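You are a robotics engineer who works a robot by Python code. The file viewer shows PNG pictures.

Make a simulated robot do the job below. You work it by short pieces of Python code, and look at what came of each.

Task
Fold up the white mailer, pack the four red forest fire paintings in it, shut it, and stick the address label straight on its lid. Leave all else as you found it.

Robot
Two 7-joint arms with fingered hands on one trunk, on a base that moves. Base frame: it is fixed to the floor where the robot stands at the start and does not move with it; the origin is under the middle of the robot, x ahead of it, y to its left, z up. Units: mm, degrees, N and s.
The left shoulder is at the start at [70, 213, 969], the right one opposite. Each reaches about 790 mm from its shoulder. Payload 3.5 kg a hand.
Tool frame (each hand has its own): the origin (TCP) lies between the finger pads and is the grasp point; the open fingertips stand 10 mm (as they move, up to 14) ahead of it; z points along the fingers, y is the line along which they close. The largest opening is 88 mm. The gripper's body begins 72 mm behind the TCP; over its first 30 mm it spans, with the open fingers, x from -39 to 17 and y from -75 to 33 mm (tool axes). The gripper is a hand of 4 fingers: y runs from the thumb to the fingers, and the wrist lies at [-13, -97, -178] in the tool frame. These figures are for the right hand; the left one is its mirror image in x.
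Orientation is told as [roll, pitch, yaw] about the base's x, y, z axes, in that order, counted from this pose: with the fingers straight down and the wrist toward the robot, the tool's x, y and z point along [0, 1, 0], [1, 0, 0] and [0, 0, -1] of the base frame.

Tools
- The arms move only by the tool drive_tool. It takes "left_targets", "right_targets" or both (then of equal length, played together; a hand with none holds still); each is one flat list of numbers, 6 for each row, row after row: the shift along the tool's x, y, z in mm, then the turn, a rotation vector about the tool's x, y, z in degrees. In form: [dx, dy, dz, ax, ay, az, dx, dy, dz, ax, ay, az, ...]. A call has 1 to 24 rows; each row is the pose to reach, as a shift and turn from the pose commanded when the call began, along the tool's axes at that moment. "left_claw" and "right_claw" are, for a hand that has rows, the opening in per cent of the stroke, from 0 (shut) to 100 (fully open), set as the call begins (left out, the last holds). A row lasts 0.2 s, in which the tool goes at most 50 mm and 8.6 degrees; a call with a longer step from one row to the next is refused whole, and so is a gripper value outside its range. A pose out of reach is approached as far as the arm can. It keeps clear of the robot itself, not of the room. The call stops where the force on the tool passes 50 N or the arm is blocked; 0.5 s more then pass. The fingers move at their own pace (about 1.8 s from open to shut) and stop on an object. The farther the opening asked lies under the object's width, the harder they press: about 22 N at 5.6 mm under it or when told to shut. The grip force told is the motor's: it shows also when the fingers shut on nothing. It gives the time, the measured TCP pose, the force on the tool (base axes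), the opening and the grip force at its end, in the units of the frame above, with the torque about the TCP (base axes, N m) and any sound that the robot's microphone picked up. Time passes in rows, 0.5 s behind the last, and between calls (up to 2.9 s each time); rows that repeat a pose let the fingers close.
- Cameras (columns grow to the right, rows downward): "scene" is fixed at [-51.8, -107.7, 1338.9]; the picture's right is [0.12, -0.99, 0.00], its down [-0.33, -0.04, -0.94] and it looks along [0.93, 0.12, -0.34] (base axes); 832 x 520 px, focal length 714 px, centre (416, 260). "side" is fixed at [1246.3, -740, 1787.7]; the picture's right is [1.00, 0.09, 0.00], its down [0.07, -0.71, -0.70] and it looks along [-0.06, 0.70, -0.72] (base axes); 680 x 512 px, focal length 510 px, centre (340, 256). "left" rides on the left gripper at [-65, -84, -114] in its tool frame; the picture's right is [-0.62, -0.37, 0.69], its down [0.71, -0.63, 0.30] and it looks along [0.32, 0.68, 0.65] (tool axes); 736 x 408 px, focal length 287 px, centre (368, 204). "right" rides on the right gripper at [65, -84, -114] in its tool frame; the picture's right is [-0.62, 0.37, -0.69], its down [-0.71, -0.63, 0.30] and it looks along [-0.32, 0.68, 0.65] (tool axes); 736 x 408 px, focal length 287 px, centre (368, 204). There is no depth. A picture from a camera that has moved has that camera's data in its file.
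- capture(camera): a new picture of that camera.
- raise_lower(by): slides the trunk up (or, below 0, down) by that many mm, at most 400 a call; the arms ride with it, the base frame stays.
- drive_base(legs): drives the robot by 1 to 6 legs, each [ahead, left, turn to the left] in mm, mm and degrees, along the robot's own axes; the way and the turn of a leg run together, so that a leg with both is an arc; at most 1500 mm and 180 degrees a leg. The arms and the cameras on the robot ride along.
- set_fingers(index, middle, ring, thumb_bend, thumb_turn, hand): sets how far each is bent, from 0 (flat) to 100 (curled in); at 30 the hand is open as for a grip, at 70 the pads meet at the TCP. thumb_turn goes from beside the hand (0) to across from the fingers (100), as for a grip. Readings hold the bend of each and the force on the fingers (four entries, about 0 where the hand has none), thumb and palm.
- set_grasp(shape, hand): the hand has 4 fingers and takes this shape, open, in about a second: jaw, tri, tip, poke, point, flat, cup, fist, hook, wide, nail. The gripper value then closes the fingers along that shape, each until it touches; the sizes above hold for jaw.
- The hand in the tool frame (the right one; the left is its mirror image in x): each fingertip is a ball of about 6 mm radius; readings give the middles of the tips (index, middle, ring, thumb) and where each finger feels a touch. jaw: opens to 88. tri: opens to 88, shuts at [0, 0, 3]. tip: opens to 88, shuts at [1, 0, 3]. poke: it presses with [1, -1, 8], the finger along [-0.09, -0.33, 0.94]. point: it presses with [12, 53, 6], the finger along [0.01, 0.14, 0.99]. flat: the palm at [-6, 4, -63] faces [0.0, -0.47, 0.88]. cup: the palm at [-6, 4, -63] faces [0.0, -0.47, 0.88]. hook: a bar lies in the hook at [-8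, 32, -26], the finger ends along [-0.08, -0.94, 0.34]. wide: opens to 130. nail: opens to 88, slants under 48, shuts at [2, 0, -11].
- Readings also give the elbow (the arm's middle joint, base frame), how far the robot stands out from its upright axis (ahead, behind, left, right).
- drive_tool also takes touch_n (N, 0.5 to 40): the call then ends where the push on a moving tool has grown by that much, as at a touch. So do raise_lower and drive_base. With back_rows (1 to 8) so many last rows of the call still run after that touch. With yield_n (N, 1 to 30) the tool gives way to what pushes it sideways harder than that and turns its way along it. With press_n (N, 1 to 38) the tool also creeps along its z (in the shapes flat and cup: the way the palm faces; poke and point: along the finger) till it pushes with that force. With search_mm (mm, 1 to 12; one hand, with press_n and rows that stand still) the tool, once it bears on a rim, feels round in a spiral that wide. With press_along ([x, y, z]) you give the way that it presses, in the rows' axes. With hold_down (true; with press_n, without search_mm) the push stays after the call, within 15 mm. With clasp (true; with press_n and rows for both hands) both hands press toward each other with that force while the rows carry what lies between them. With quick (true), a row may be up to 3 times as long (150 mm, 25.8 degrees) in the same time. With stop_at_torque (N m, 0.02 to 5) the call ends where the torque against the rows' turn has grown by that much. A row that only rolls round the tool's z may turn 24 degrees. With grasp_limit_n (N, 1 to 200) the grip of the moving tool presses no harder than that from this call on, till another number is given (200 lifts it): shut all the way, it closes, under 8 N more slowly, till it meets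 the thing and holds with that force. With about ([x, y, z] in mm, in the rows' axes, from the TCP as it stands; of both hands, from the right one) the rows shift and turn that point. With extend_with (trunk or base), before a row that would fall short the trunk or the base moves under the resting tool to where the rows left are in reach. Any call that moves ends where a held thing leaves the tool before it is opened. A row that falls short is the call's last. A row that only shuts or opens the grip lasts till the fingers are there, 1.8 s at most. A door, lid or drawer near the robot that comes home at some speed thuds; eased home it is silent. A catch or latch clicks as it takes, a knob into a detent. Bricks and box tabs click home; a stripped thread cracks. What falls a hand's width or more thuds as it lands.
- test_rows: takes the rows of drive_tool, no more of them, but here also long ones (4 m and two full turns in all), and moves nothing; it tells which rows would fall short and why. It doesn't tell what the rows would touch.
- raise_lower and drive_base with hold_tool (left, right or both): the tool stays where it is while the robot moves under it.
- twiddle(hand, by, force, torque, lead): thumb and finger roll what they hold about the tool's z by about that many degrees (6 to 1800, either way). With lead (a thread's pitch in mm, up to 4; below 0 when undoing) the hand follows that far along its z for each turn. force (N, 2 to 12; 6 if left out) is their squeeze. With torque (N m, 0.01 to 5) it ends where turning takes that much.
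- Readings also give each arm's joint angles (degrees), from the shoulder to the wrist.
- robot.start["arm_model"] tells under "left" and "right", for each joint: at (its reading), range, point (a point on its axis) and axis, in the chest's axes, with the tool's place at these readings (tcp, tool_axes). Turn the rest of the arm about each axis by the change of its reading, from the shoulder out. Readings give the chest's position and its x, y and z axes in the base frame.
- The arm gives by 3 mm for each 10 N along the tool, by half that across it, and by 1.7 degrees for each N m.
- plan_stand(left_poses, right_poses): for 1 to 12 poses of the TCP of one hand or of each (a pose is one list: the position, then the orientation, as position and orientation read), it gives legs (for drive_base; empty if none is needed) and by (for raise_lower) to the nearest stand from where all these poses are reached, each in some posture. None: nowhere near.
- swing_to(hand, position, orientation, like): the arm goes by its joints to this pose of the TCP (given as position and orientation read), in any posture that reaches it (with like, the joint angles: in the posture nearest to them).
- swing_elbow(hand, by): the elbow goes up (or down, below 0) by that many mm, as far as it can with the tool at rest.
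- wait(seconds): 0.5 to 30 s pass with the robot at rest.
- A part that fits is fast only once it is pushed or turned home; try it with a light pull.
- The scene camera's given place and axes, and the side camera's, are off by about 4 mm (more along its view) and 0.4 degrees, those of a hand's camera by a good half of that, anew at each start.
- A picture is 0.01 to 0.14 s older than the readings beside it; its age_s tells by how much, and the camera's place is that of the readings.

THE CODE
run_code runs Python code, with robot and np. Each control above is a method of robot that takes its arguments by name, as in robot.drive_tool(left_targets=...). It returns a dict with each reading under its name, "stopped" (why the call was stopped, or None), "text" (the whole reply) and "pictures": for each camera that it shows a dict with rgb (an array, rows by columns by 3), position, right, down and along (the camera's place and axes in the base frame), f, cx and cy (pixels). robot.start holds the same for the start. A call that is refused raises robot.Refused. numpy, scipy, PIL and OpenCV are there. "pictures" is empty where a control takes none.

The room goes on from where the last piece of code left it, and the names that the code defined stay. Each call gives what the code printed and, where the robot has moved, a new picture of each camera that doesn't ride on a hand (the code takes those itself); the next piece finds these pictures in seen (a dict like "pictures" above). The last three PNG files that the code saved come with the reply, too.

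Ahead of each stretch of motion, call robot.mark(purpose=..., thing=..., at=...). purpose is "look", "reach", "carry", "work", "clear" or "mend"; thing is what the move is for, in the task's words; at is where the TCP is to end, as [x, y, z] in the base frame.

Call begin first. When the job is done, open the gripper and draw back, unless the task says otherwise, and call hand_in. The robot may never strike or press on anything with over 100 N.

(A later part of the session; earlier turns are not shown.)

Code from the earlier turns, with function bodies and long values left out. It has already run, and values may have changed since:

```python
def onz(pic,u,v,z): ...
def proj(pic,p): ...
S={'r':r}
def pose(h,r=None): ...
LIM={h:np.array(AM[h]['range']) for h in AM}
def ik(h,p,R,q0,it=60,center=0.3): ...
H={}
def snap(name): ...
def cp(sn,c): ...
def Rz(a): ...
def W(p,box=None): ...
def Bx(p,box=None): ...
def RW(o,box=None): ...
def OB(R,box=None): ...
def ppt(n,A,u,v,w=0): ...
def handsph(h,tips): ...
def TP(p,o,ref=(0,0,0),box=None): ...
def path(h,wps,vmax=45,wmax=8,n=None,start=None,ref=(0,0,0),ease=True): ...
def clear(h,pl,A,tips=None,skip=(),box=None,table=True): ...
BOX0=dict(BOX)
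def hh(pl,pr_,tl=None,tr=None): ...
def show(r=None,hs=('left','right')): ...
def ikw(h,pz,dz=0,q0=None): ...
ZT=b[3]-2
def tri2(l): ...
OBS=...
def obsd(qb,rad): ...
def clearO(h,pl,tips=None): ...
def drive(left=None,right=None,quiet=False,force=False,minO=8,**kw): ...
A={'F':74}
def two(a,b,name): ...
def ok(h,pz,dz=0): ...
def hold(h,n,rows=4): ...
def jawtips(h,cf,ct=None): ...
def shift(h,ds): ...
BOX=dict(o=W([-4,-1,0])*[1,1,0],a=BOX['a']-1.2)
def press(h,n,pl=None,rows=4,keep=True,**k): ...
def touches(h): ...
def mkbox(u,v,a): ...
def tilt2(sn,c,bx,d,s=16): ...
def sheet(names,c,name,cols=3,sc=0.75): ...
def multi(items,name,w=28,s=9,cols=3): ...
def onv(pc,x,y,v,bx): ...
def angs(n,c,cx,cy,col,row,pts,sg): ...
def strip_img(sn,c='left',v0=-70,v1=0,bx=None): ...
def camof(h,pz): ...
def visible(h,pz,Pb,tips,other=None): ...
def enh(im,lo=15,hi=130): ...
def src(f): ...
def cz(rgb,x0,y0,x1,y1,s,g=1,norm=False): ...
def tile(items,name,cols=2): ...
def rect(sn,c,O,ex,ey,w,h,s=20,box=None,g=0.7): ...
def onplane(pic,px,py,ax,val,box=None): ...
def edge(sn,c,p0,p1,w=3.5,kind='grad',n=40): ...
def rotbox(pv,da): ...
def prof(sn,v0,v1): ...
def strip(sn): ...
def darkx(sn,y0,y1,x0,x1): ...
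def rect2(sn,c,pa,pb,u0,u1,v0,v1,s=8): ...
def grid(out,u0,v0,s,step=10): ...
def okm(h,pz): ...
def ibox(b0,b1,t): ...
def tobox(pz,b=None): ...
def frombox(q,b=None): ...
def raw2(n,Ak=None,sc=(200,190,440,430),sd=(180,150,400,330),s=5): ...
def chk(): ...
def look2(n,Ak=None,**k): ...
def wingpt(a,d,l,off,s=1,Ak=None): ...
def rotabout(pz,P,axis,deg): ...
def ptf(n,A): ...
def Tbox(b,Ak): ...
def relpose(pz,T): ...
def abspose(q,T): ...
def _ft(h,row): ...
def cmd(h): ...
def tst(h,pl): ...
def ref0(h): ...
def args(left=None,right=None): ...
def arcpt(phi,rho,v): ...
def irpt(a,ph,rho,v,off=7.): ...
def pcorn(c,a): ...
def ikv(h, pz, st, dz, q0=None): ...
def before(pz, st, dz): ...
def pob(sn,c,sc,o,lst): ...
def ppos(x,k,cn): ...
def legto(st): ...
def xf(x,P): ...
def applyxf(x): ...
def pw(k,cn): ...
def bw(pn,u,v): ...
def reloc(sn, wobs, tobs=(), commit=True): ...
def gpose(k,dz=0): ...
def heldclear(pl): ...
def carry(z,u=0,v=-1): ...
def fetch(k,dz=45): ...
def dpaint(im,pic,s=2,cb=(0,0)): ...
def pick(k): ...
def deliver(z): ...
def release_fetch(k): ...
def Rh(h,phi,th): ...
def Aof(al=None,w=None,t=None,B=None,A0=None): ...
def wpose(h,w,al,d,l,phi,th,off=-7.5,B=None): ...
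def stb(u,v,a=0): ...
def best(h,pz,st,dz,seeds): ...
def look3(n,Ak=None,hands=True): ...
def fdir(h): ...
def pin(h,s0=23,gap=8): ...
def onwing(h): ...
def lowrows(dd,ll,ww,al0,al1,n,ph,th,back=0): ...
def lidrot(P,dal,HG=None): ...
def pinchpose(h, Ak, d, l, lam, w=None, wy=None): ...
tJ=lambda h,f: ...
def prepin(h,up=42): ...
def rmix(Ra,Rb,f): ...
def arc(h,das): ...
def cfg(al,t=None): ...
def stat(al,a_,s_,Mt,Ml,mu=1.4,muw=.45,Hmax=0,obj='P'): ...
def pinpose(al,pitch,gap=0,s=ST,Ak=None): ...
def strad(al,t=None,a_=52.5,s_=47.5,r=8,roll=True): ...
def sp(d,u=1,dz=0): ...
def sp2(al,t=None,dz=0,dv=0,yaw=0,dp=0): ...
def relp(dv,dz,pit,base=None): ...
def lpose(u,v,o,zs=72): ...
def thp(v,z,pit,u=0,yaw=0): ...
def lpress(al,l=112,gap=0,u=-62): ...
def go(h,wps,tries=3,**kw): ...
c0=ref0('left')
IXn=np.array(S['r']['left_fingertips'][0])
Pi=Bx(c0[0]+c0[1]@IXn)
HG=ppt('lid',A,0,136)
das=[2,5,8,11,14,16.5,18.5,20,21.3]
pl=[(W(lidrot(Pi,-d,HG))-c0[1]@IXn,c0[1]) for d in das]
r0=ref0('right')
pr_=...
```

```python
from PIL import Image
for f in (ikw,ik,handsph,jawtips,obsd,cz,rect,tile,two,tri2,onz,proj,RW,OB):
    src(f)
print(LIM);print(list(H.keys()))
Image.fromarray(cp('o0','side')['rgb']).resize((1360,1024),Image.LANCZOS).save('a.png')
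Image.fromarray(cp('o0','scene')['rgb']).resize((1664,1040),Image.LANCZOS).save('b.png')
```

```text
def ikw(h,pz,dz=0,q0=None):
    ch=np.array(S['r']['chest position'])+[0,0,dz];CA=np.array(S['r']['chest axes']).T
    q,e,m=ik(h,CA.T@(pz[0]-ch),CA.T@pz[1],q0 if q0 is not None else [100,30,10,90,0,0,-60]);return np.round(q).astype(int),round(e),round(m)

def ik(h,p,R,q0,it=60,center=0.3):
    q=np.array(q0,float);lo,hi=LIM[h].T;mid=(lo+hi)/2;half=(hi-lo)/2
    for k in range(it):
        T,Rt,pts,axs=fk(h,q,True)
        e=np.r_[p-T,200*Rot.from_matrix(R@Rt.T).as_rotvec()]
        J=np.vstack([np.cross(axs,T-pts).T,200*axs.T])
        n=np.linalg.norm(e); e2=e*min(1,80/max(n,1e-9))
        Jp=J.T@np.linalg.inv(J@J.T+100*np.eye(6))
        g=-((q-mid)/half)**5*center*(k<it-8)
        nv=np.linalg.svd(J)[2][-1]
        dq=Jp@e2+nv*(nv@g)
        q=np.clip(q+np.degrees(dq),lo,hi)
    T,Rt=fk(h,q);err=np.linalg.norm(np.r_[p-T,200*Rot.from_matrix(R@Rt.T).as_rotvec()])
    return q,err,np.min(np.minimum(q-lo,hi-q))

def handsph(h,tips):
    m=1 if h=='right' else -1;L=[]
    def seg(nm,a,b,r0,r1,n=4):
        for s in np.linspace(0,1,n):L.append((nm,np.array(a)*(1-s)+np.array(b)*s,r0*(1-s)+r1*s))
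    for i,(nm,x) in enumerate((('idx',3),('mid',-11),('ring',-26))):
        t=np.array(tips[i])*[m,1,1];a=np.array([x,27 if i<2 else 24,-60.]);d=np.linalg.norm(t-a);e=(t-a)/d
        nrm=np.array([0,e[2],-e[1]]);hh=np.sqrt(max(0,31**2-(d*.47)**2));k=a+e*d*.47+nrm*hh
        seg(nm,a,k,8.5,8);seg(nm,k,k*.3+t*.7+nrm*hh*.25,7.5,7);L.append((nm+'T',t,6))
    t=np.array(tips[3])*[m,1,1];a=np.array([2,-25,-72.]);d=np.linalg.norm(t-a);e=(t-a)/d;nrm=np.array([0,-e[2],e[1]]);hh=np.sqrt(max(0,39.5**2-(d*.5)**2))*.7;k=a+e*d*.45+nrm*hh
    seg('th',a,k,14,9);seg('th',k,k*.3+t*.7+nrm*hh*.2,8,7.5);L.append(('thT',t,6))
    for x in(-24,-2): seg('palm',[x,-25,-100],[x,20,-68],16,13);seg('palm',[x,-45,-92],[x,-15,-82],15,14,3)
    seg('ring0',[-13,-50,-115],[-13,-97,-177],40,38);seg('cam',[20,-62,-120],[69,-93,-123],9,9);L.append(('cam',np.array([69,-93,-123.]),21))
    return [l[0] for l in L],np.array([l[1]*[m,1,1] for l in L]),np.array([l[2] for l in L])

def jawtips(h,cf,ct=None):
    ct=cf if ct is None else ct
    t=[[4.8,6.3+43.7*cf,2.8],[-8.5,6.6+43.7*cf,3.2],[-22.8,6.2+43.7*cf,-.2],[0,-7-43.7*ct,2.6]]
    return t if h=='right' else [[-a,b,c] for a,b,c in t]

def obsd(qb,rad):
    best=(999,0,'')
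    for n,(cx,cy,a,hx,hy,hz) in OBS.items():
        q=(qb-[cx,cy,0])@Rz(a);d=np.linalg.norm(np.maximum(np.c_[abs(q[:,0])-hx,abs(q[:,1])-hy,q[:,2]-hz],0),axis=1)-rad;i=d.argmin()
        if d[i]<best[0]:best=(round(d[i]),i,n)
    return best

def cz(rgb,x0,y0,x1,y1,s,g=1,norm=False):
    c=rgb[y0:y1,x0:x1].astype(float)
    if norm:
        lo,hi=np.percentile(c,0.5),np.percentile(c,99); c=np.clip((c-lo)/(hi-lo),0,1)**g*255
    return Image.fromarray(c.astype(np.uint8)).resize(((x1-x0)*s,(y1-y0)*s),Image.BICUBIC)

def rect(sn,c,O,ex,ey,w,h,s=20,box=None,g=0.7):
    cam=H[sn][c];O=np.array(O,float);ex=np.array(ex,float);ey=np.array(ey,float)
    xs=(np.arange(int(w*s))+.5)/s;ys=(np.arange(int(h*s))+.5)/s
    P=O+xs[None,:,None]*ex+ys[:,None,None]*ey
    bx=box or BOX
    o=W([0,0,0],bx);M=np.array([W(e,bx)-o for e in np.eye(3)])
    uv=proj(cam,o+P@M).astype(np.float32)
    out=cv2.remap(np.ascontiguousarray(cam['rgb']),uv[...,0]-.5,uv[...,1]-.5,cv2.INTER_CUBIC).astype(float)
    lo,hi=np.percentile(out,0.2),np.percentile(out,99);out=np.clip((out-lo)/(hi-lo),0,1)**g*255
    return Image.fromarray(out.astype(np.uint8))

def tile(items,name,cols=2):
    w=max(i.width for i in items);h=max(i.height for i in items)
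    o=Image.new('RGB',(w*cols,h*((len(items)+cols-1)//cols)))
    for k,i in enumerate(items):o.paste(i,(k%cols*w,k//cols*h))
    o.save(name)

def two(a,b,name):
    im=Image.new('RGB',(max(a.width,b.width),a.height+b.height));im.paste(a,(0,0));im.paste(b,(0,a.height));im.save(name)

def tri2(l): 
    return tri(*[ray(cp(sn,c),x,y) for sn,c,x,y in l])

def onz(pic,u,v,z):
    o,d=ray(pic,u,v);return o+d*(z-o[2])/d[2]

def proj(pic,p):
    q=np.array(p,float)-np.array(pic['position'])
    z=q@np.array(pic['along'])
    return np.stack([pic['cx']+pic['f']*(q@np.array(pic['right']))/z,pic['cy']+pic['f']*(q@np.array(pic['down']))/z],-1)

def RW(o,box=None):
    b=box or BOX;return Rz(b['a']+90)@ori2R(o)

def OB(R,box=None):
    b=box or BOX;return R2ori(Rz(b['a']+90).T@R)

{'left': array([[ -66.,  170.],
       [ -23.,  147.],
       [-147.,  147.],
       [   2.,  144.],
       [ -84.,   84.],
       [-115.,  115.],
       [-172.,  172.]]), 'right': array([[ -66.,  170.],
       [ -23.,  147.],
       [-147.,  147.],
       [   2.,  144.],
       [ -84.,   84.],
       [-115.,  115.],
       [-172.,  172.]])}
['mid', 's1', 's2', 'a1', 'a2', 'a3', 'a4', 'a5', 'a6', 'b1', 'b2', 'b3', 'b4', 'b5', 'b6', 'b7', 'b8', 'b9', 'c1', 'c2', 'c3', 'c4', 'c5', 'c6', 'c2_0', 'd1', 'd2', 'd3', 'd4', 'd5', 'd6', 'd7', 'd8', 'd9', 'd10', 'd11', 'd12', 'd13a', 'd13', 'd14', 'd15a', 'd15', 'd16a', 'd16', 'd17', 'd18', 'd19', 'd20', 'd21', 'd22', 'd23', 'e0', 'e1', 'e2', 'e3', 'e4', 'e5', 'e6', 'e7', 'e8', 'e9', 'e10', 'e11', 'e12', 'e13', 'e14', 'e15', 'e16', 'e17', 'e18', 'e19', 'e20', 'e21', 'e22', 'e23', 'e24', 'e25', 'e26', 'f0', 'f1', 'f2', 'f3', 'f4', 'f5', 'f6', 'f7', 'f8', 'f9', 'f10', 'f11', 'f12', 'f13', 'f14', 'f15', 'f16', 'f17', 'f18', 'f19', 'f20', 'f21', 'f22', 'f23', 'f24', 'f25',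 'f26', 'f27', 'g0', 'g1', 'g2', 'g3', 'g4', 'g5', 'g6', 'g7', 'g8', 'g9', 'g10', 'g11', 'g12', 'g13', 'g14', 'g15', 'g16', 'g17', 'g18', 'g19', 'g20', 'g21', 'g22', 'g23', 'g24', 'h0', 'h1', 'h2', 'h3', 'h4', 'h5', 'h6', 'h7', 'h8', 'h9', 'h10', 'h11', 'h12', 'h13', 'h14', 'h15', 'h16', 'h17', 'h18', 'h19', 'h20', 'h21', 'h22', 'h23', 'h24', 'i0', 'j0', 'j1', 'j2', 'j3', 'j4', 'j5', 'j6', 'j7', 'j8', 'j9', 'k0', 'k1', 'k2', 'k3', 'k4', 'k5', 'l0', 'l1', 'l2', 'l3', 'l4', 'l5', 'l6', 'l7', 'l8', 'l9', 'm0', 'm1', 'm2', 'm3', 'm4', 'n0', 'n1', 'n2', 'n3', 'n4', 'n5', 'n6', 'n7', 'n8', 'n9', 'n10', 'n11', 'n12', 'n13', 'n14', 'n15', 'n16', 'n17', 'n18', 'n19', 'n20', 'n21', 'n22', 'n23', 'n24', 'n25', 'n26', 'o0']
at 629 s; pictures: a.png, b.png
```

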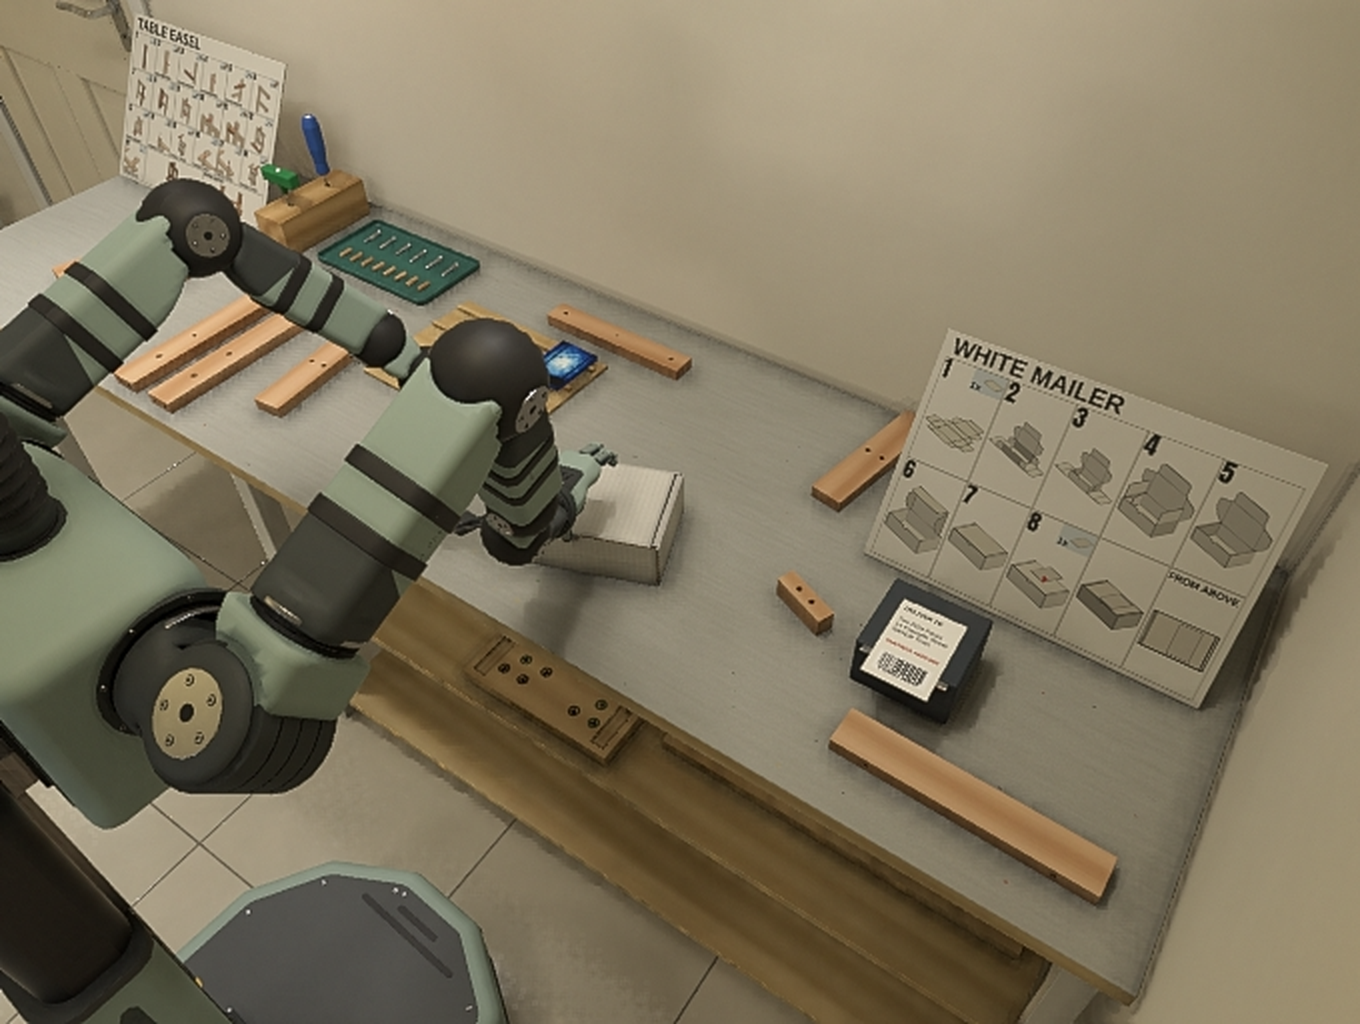

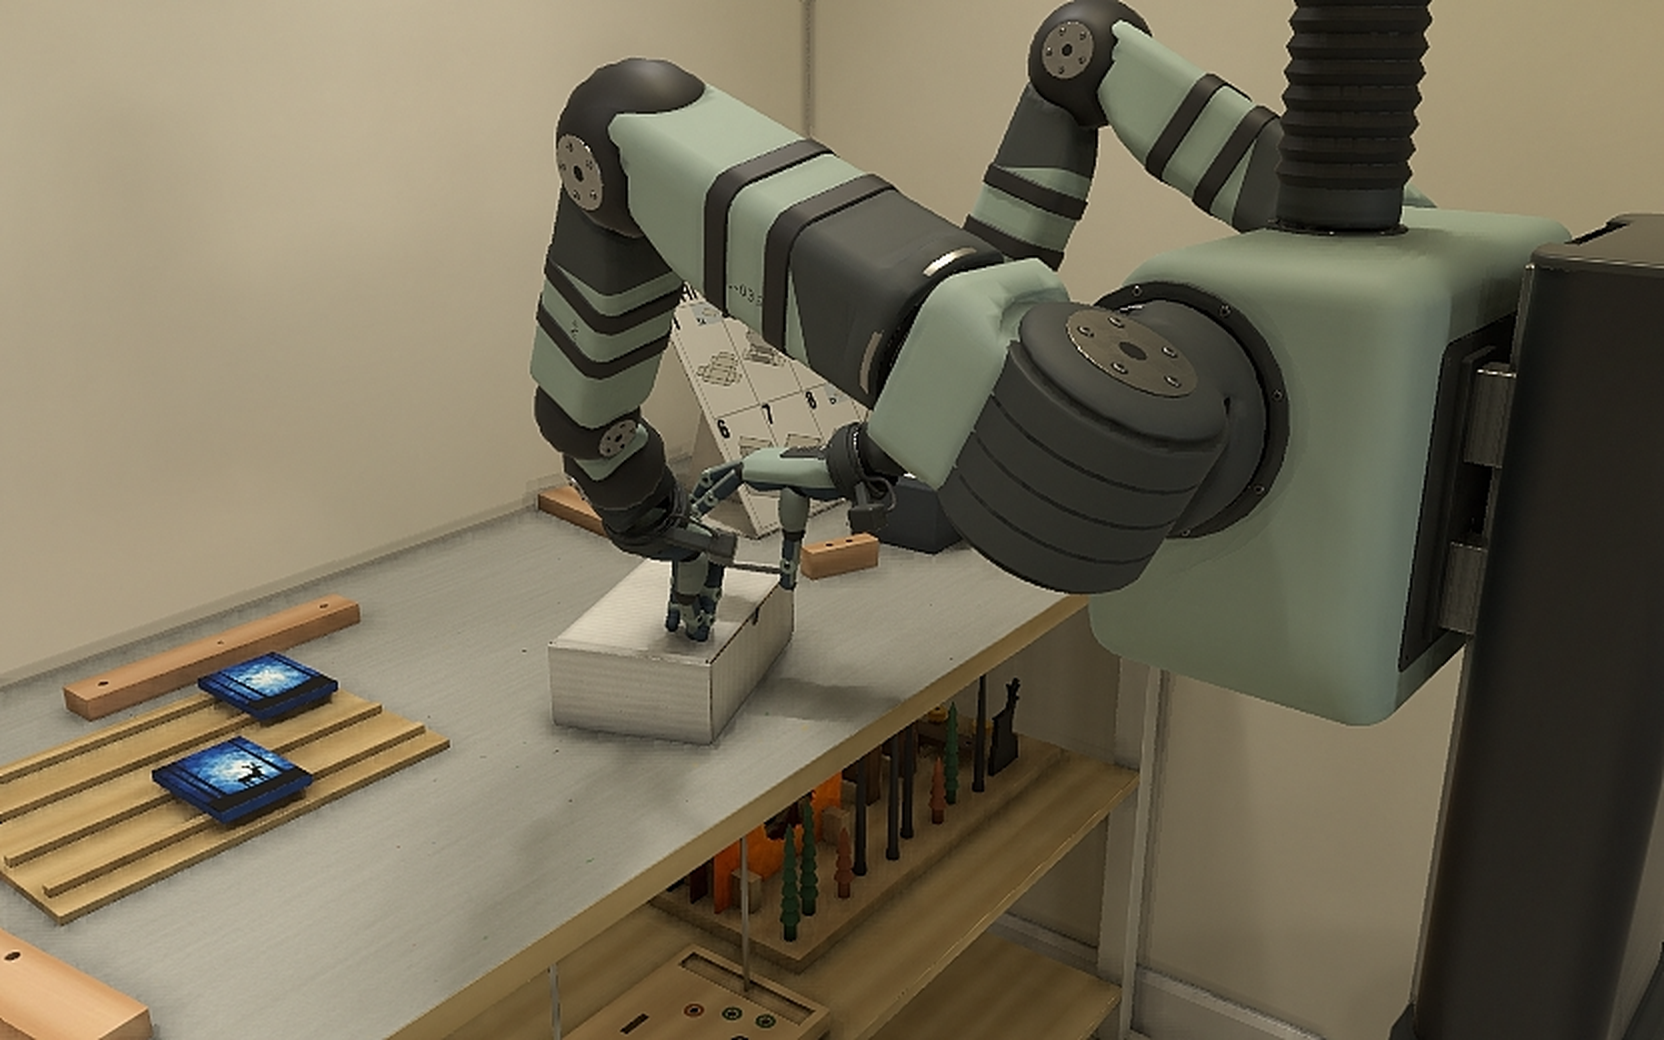

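```python
sd=cp('o0','side')['rgb']
tile([cz(sd,490,245,630,355,7,norm=True),cz(sd,415,275,505,375,8,norm=True)],'a.png',cols=2)
st=robot.start['pictures']
print(st.keys())
tile([cz(st['side']['rgb'],375,270,445,330,12),cz(sd,375,270,445,330,12),cz(st['scene']['rgb'],385,245,455,305,12),cz(cp('o0','scene')['rgb'],385,245,455,305,12)],'b.png')
```

```text
dict_keys(['scene', 'right', 'left', 'side'])
at 629 s; pictures: a.png, b.png
```

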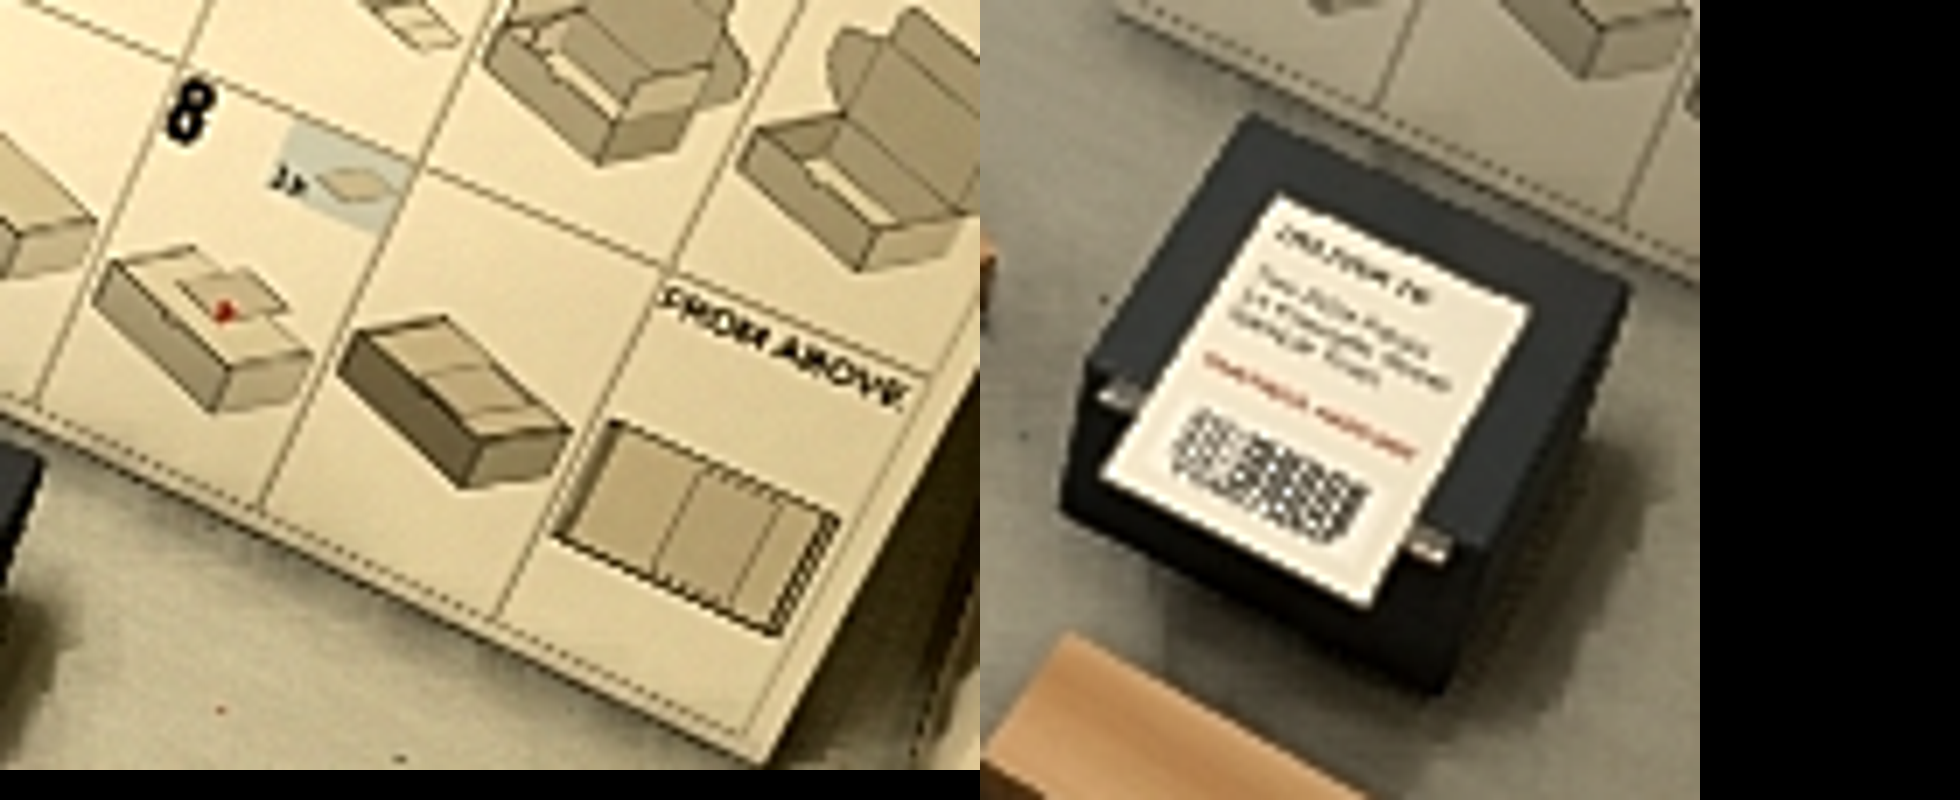

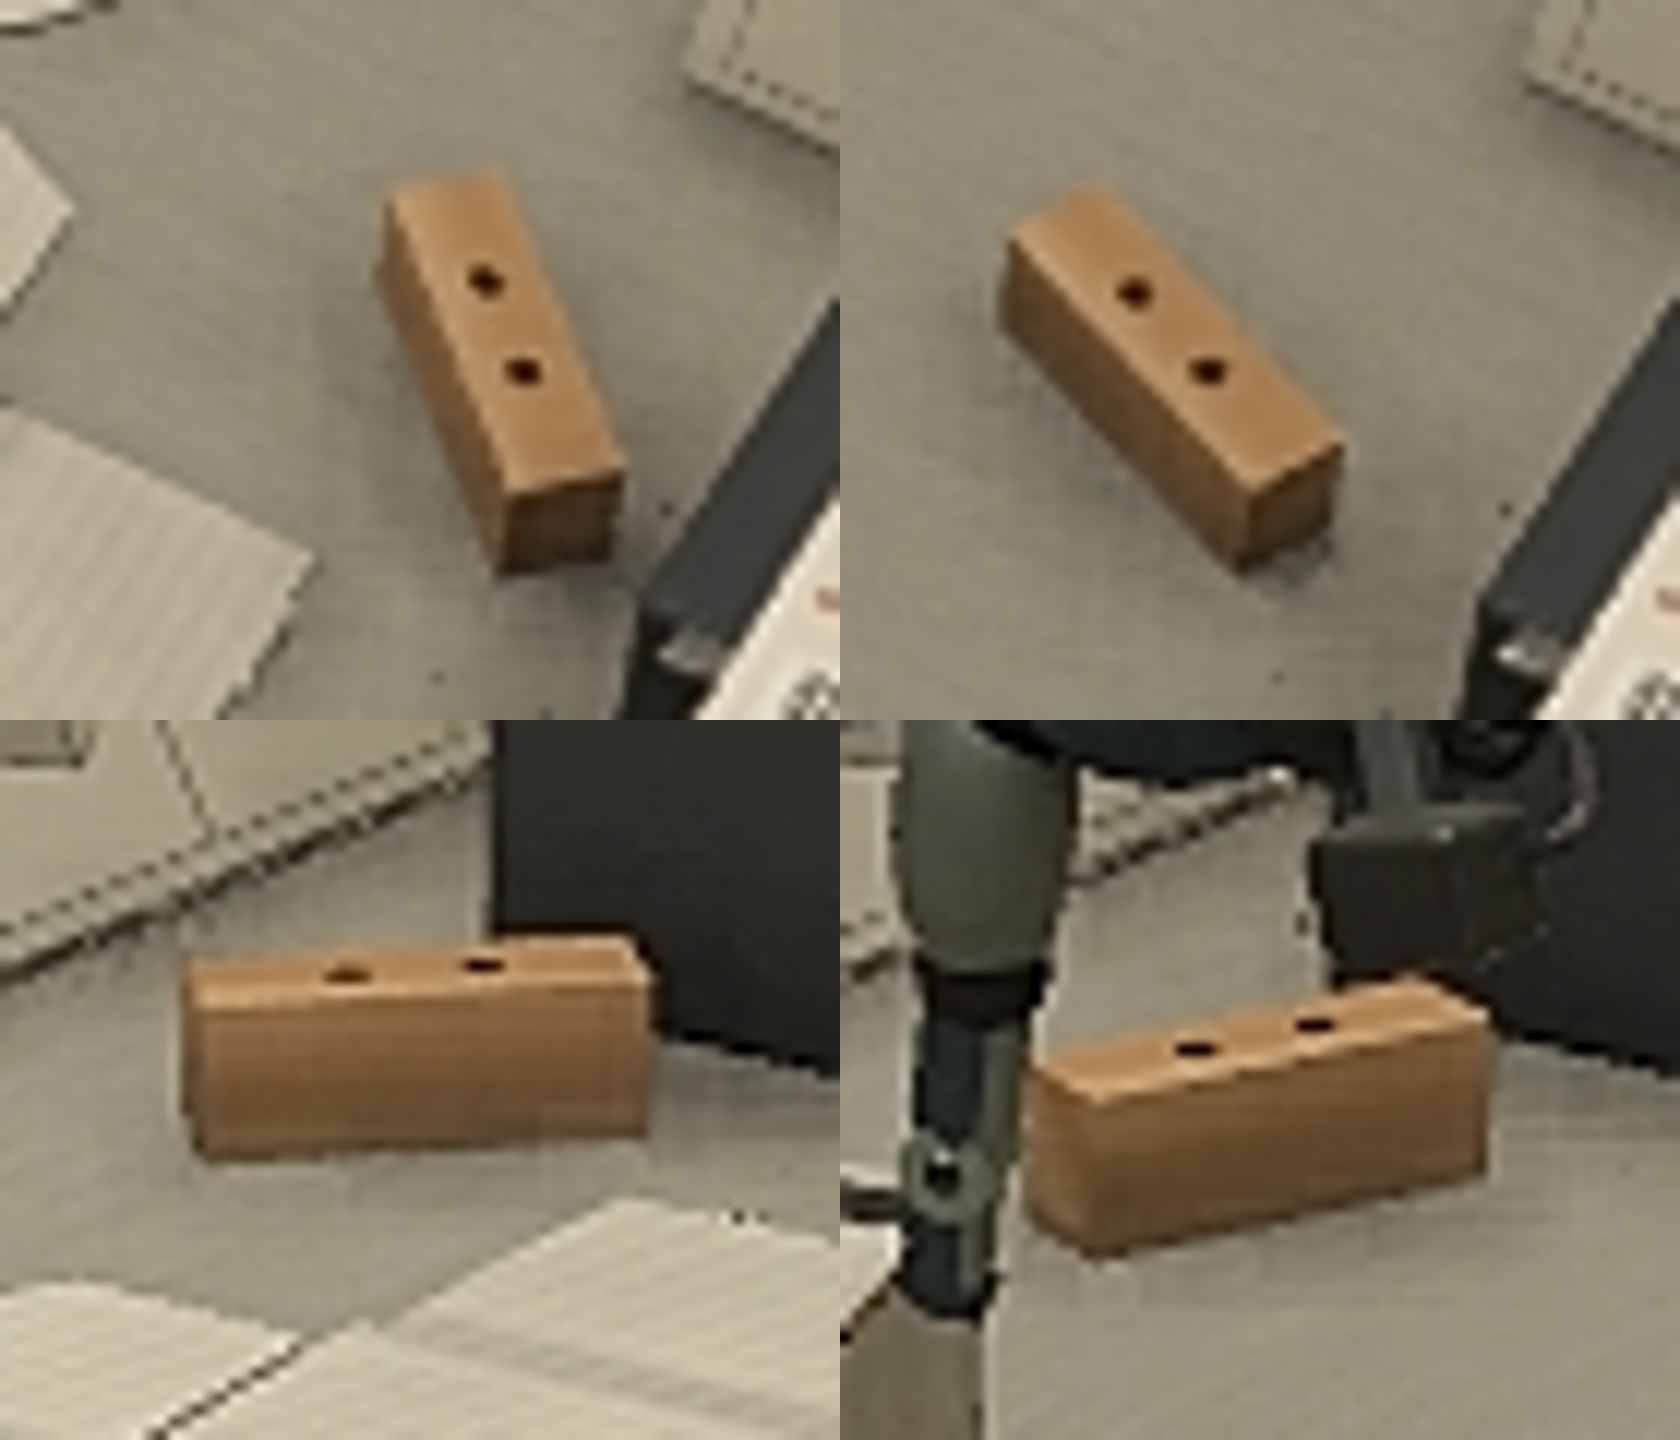

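```python
for nm,p,o,bx in (('blk',(236.6,90.8,17),(0,-12,-26.3),BOX0),('blk2',(265.5,111,17),(0,-12,-47),BOX0),
   ('lab55',(384,5,75),(0,-55,0),BOX0),('lab65',(384,5,75),(0,-65,0),BOX0),('lab55y',(384,5,75),(0,-55,-20),BOX0),('lab65y',(384,5,75),(0,-65,-20),BOX0),
   ('box55',(0,-45,88),(0,-55,0),BOX),('box65',(0,-45,88),(0,-65,0),BOX),('box65y',(0,-45,88),(0,-65,-20),BOX),('box75y',(0,-45,88),(0,-75,-20),BOX)):
    pz=TP(p,o,box=bx)
    print(nm,[ok('right',pz,dz) for dz in (0,-100)],clearO('right',[pz],jawtips('right',.4)))
    nm_,c,rad=handsph('right',jawtips('right',.4));q=Bx(pz[0]+c@pz[1].T,BOX0);i=(q[:,2]-rad).argmin();print('    low',nm_[i],q[i].round(),rad[i])
```

```text
blk [([102, 22, 18, 72, 15, 20, -12], 0, 45), ([119, 25, 17, 82, 22, 15, -12], 0, 48)] [(5, 'ringT', 'block')]
    low thT [226.  70.   9.] 6.0
blk2 [([93, 17, 29, 51, 37, 13, 0], 0, 40), ([110, 18, 24, 64, 42, 8, 2], 0, 41)] [(-8, 'th', 'block')]
    low thT [248.  95.   9.] 6.0
lab55 [([66, 55, 34, 43, -69, 12, -58], 0, 15), ([98, 72, 30, 74, -53, 1, -75], 0, 31)] [(-6, 'thT', 'disp')]
    low thT [384.  -7.  53.] 6.0
lab65 [([66, 37, -28, 29, -66, 75, -17], 0, 18), ([66, 70, 64, 65, -61, -4, -78], 0, 23)] [(-6, 'thT', 'disp')]
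    low cam [ 315. -146.   43.] 21.0
lab55y [([90, 26, -28, 73, -53, 76, -22], 0, 31), ([114, 56, -3, 88, -60, 42, -71], 0, 24)] [(-6, 'thT', 'disp')]
    low thT [380.  -6.  53.] 6.0
lab65y [([83, 25, -27, 66, -48, 88, -17], 0, 27), ([99, 14, -43, 87, -43, 90, -1], 0, 25)] [(-6, 'thT', 'disp')]
    low cam [ 268. -113.   43.] 21.0
box55 [([100, -19, 4, 103, 46, 98, 45], 0, 4), ([118, -19, 11, 116, 60, 94, 59], 0, 4)] [(233, 'idxT', 'rack')]
    low thT [-43.  13.  66.] 6.0
box65 [([94, -13, 7, 97, 41, 108, 36], 0, 7), ([112, -9, 15, 113, 49, 106, 40], 0, 9)] [(236, 'idxT', 'rack')]
    low cam [ -69. -140.   56.] 21.0
box65y [([92, -3, 24, 99, 19, 108, -5], 0, 7), ([109, 5, 32, 115, 18, 105, -13], 0, 10)] [(234, 'ringT', 'block')]
    low cam [-124. -122.   56.] 21.0
box75y [([87, -6, 21, 91, 18, 115, -3], 7, 0), ([104, 1, 28, 109, 19, 115, -9], 3, 0)] [(236, 'ringT', 'block')]
    low ring0 [ -45. -172.   40.] 38.0
at 629 s; pictures: none, as the robot has not moved
```

```python
oB1=(0,-6,-26.3);oB2=(0,-6,-47)
pr_=path('right',[TP((75,-52,140),(0,-22,-14)),TP((160,70,120),(0,-10,-22),box=BOX0),TP((234,86,68),oB1,box=BOX0)],start=ref0('right'),vmax=42)
pl_=path('left',[TP((-63.5,-39.4,90),(2.9,-3.4,-96.2)),TP((-80,0,130),(0,-4,-94)),TP((-90,25,140),(0,-4,-92))],start=ref0('left'),n=len(pr_))
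print(len(pr_),hh(pl_,pr_),clearO('right',pr_,jawtips('right',.62)))
print([c for c in clear('right',pr_,A,jawtips('right',1.))])
robot.mark(purpose='mend',thing='small wooden block that was nudged',at=pr_[-1][0].round(1).tolist())
r=drive(left=pl_,right=pr_,right_claw=62)
look3('o1')
```

```text
9 [(58, 'palm', 'idx'), (93, 'idx', 'th'), (103, 'palm', 'cam'), (111, 'idx', 'cam'), (125, 'idx', 'cam'), (146, 'idx', 'cam'), (177, 'idx', 'cam'), (211, 'idx', 'cam'), (230, 'idx', 'cam')] [(218, 'ringT', 'block'), (191, 'ringT', 'block'), (161, 'ringT', 'block'), (132, 'ringT', 'block'), (107, 'ringT', 'block'), (88, 'midT', 'block'), (71, 'midT', 'block'), (47, 'midT', 'block'), (35, 'midT', 'block')]
[(37, 'thT', 'F'), (48, 'thT', 'F'), (50, 'thT', 'F'), (50, 'thT', 'or'), (59, 'thT', 'or'), (77, 'thT', 'or'), (90, 'thT', 'table'), (68, 'thT', 'table'), (54, 'thT', 'table')]
t 631.5 stopped None {}
left tcp [-90.2  26.7 140. ] ori [ -0.1  -3.9 -92. ] F [ 0.3 -0.1 -0.1] w 0.0 ff [0.1, 0.0, 0.0, 0.1, 0.0, 0.0] 
   idx [-93.5  22.5 136.9] th [-88.7  27.4 140.6] q [121   7  14  80 -24 -23 -55]
right tcp [287.7 -66.3  69.4] ori [ -0.1  -6.  -42.8] F [-0.1 -0.1  0.2] w 54.9 ff [0.1, 0.0, 0.0, 0.0, 0.0, 0.1] 
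   idx [306.5 -39.1  68.9] th [265.2 -90.6  64.6] q [114  17   6  77  13   8  -3]
{"left joints allow a turn about the tool's z of": [60.0, -120.0], "right joints allow a turn about the tool's z of": [60.0, -80.0], 'stops so far': 1}
at 632 s; pictures: scene, side, b.png, c.png, a.png
```

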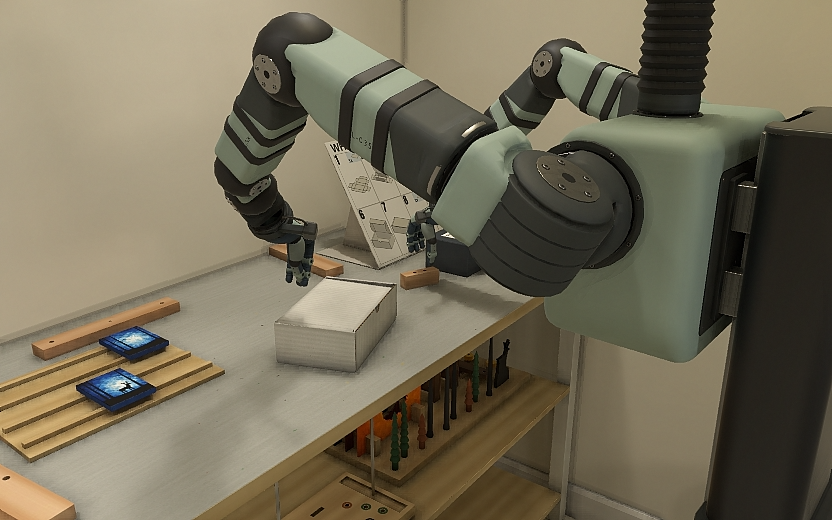

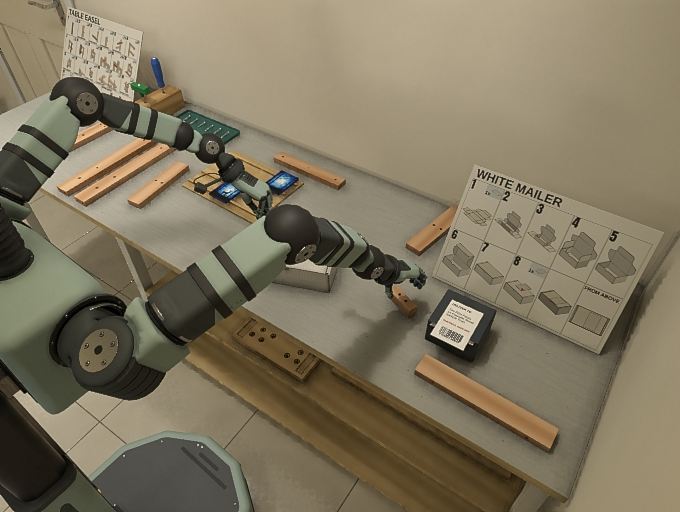

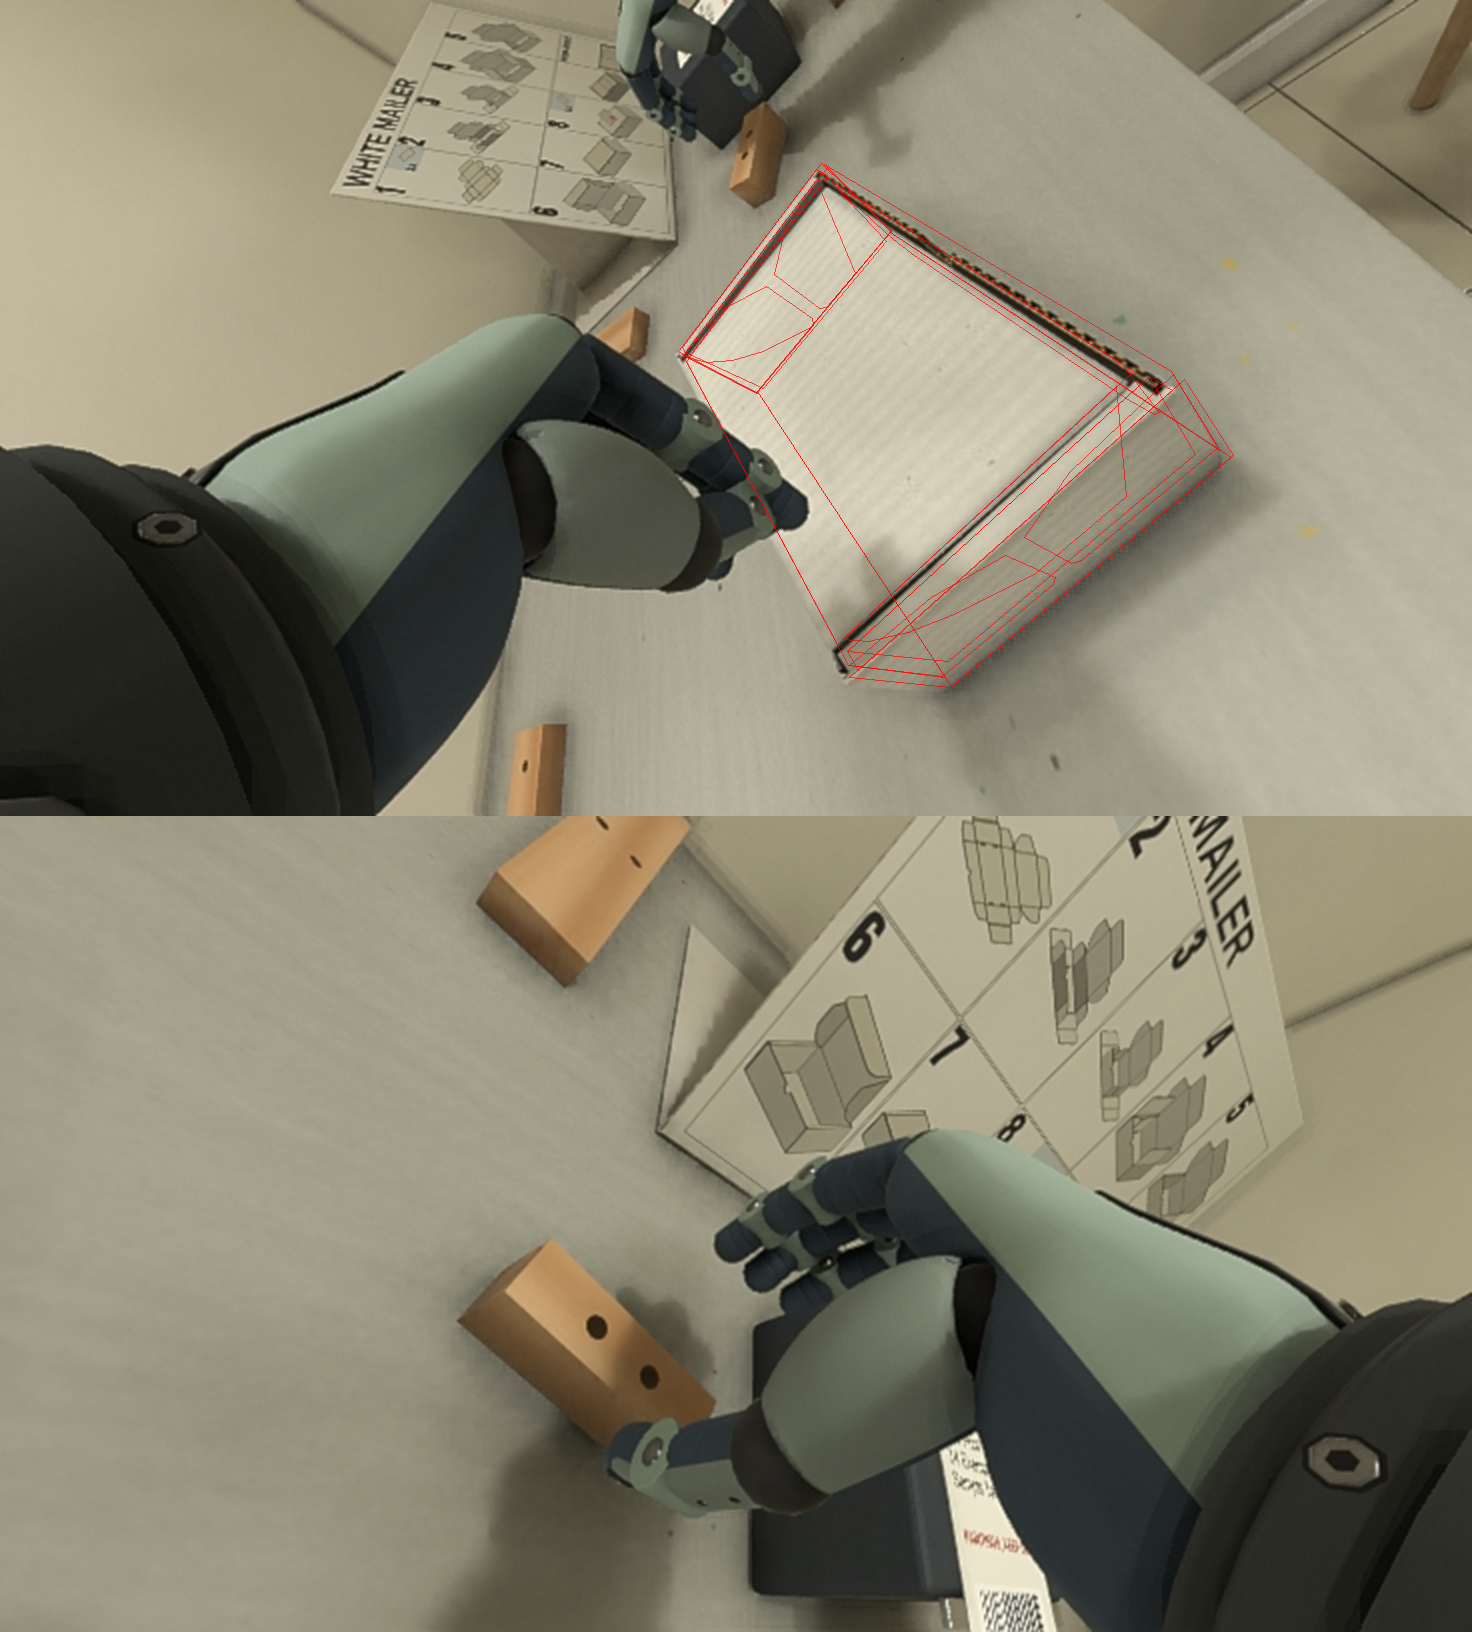

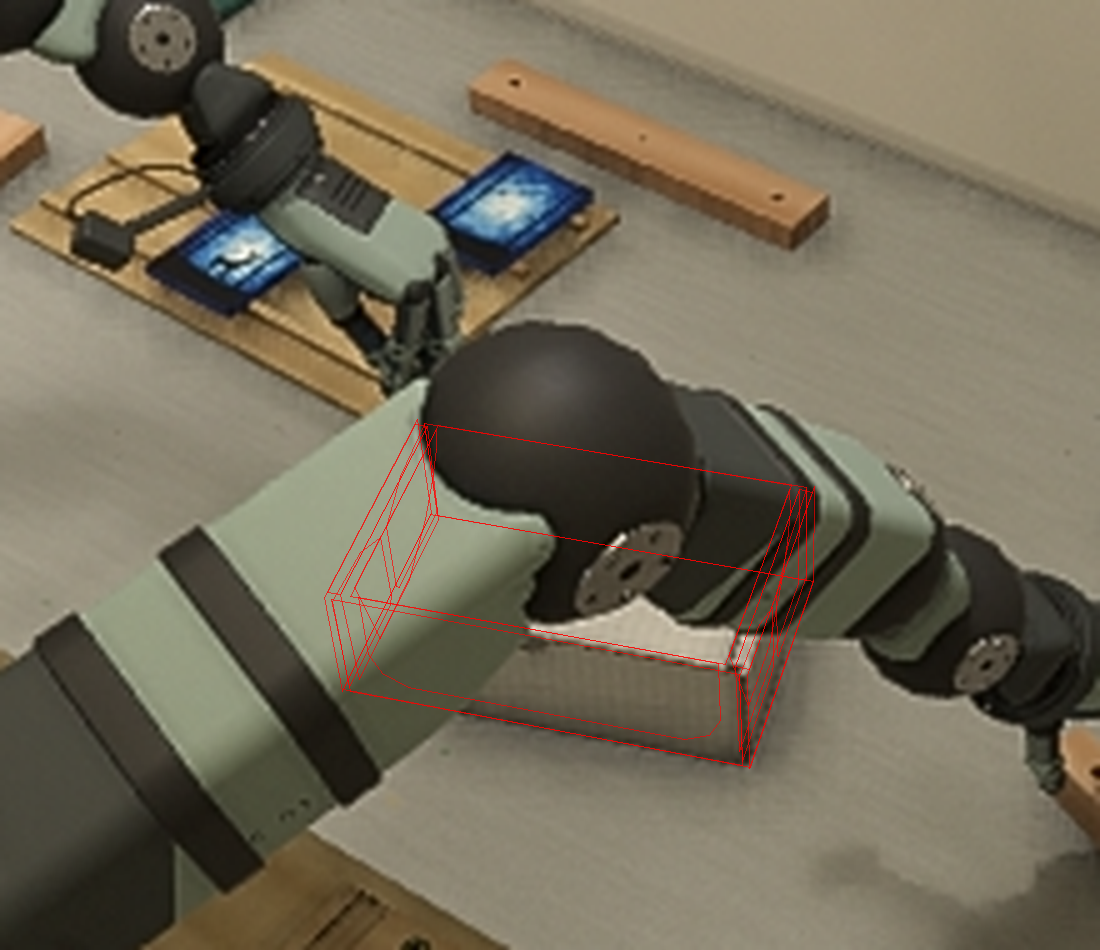

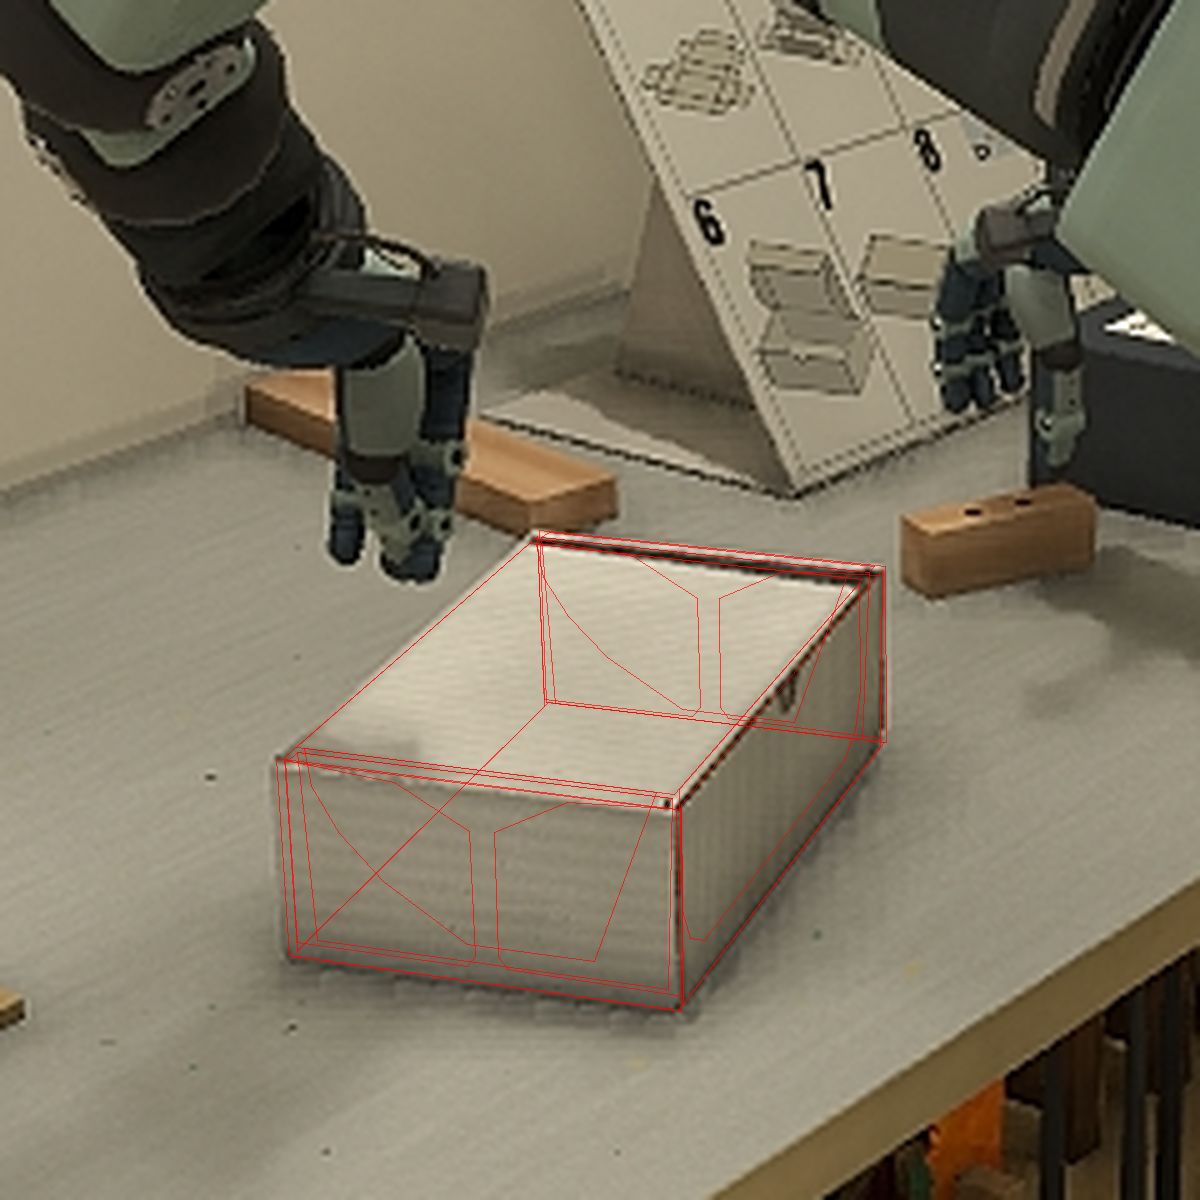

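```python
pc=cp('o1','right')
hs_=[Bx(onz(pc,x,y,ZT+30),BOX0) for x,y in((298.5,255.5),(324.5,280.5))]
print(np.round(hs_,1),np.mean(hs_,0).round(1),np.degrees(np.arctan2(*(hs_[1]-hs_[0])[[1,0]])))
for x,y,z in ((503/2,(1286-816)/2,30),(553/2,(1241-816)/2,30),(716/2,(1401-816)/2,30),(458/2,(1321-816)/2,0)):
    print(Bx(onz(pc,x,y,ZT+z),BOX0).round(1))
print(Bx(pose('right')[0],BOX0).round(1))
print(Bx(tri2([('o1','right',298.5,255.5),('o1','scene',220+973/5,170+513/5)])[0] if isinstance(tri2([('o1','right',298.5,255.5),('o1','scene',220+973/5,170+513/5)]),tuple) else tri2([('o1','right',298.5,255.5),('o1','scene',220+973/5,170+513/5)]),BOX0))
```

```text
[[228.2  96.3  30. ]
 [249.5  85.5  30. ]] [238.9  90.9  30. ] -26.82023095826114
[197.   99.3  30. ]
[209.  118.6  30. ]
[279.6  83.6  30. ]
[198.4  98.2   0. ]
[235.7  85.9  69.4]
[228.6  98.2  28.4]
at 632 s; pictures: none, as the robot has not moved
```

```python
oB1=(0,-6,-26.8);oB2=(0,-6,-47.3)
# grip point shifted 5 mm along block so that the finger row is centred
c1=np.array([238.7,91.3,20.]);c2=np.array([267.6,111.4,20.])
d1=np.array([np.cos(np.radians(-26.8)),np.sin(np.radians(-26.8)),0]);d2=np.array([np.cos(np.radians(-47.3)),np.sin(np.radians(-47.3)),0])
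g1=TP(c1-2*d1,oB1,box=BOX0);g2=TP(c2-2*d2,oB2,box=BOX0)
robot.mark(purpose='mend',thing='small wooden block that was nudged',at=g1[0].round(1).tolist())
r=go('right',[g1],vmax=22,minO=-20)
r=drive(right=[g1],right_claw=0,grasp_limit_n=10,minO=-20)
print(r['right_fingertips'],r['right_gripper_force'])
```

```text
t 632.7 stopped None {}
right tcp [290.  -60.8  18.8] ori [ -0.   -5.9 -43.3] F [ 0.7 -0.4 -0.1] w 54.9 ff [0.0, 0.1, 0.0, 0.0, 0.1, 0.0] 
   idx [309.1 -33.7  18.2] th [267.3 -84.8  14. ] q [105  16   7  69  12   9  -2]
{"right joints allow a turn about the tool's z of": [50.0, -60.0], 'stops so far': 1}
t 633.4 stopped None {}
right tcp [291.7 -59.2  19.7] ori [ -0.   -5.9 -43.3] F [-0.9 -0.5 -0.1] w 44.1 ff [0.0, 0.0, 0.1, 0.0, 0.0, 0.1] 
   idx [308.4 -34.4  17.9] th [272.8 -79.5  13.6] q [105  16   7  69  12   8  -2]
{"right joints allow a turn about the tool's z of": [50.0, -60.0], 'stops so far': 1}
[[4.9, 29.1, 4.8], [-9.9, 27.5, 2.9], [-22.9, 26.6, 0.2], [-0.2, -28.2, 3.2]] 0.1
at 633 s; pictures: scene, side
```

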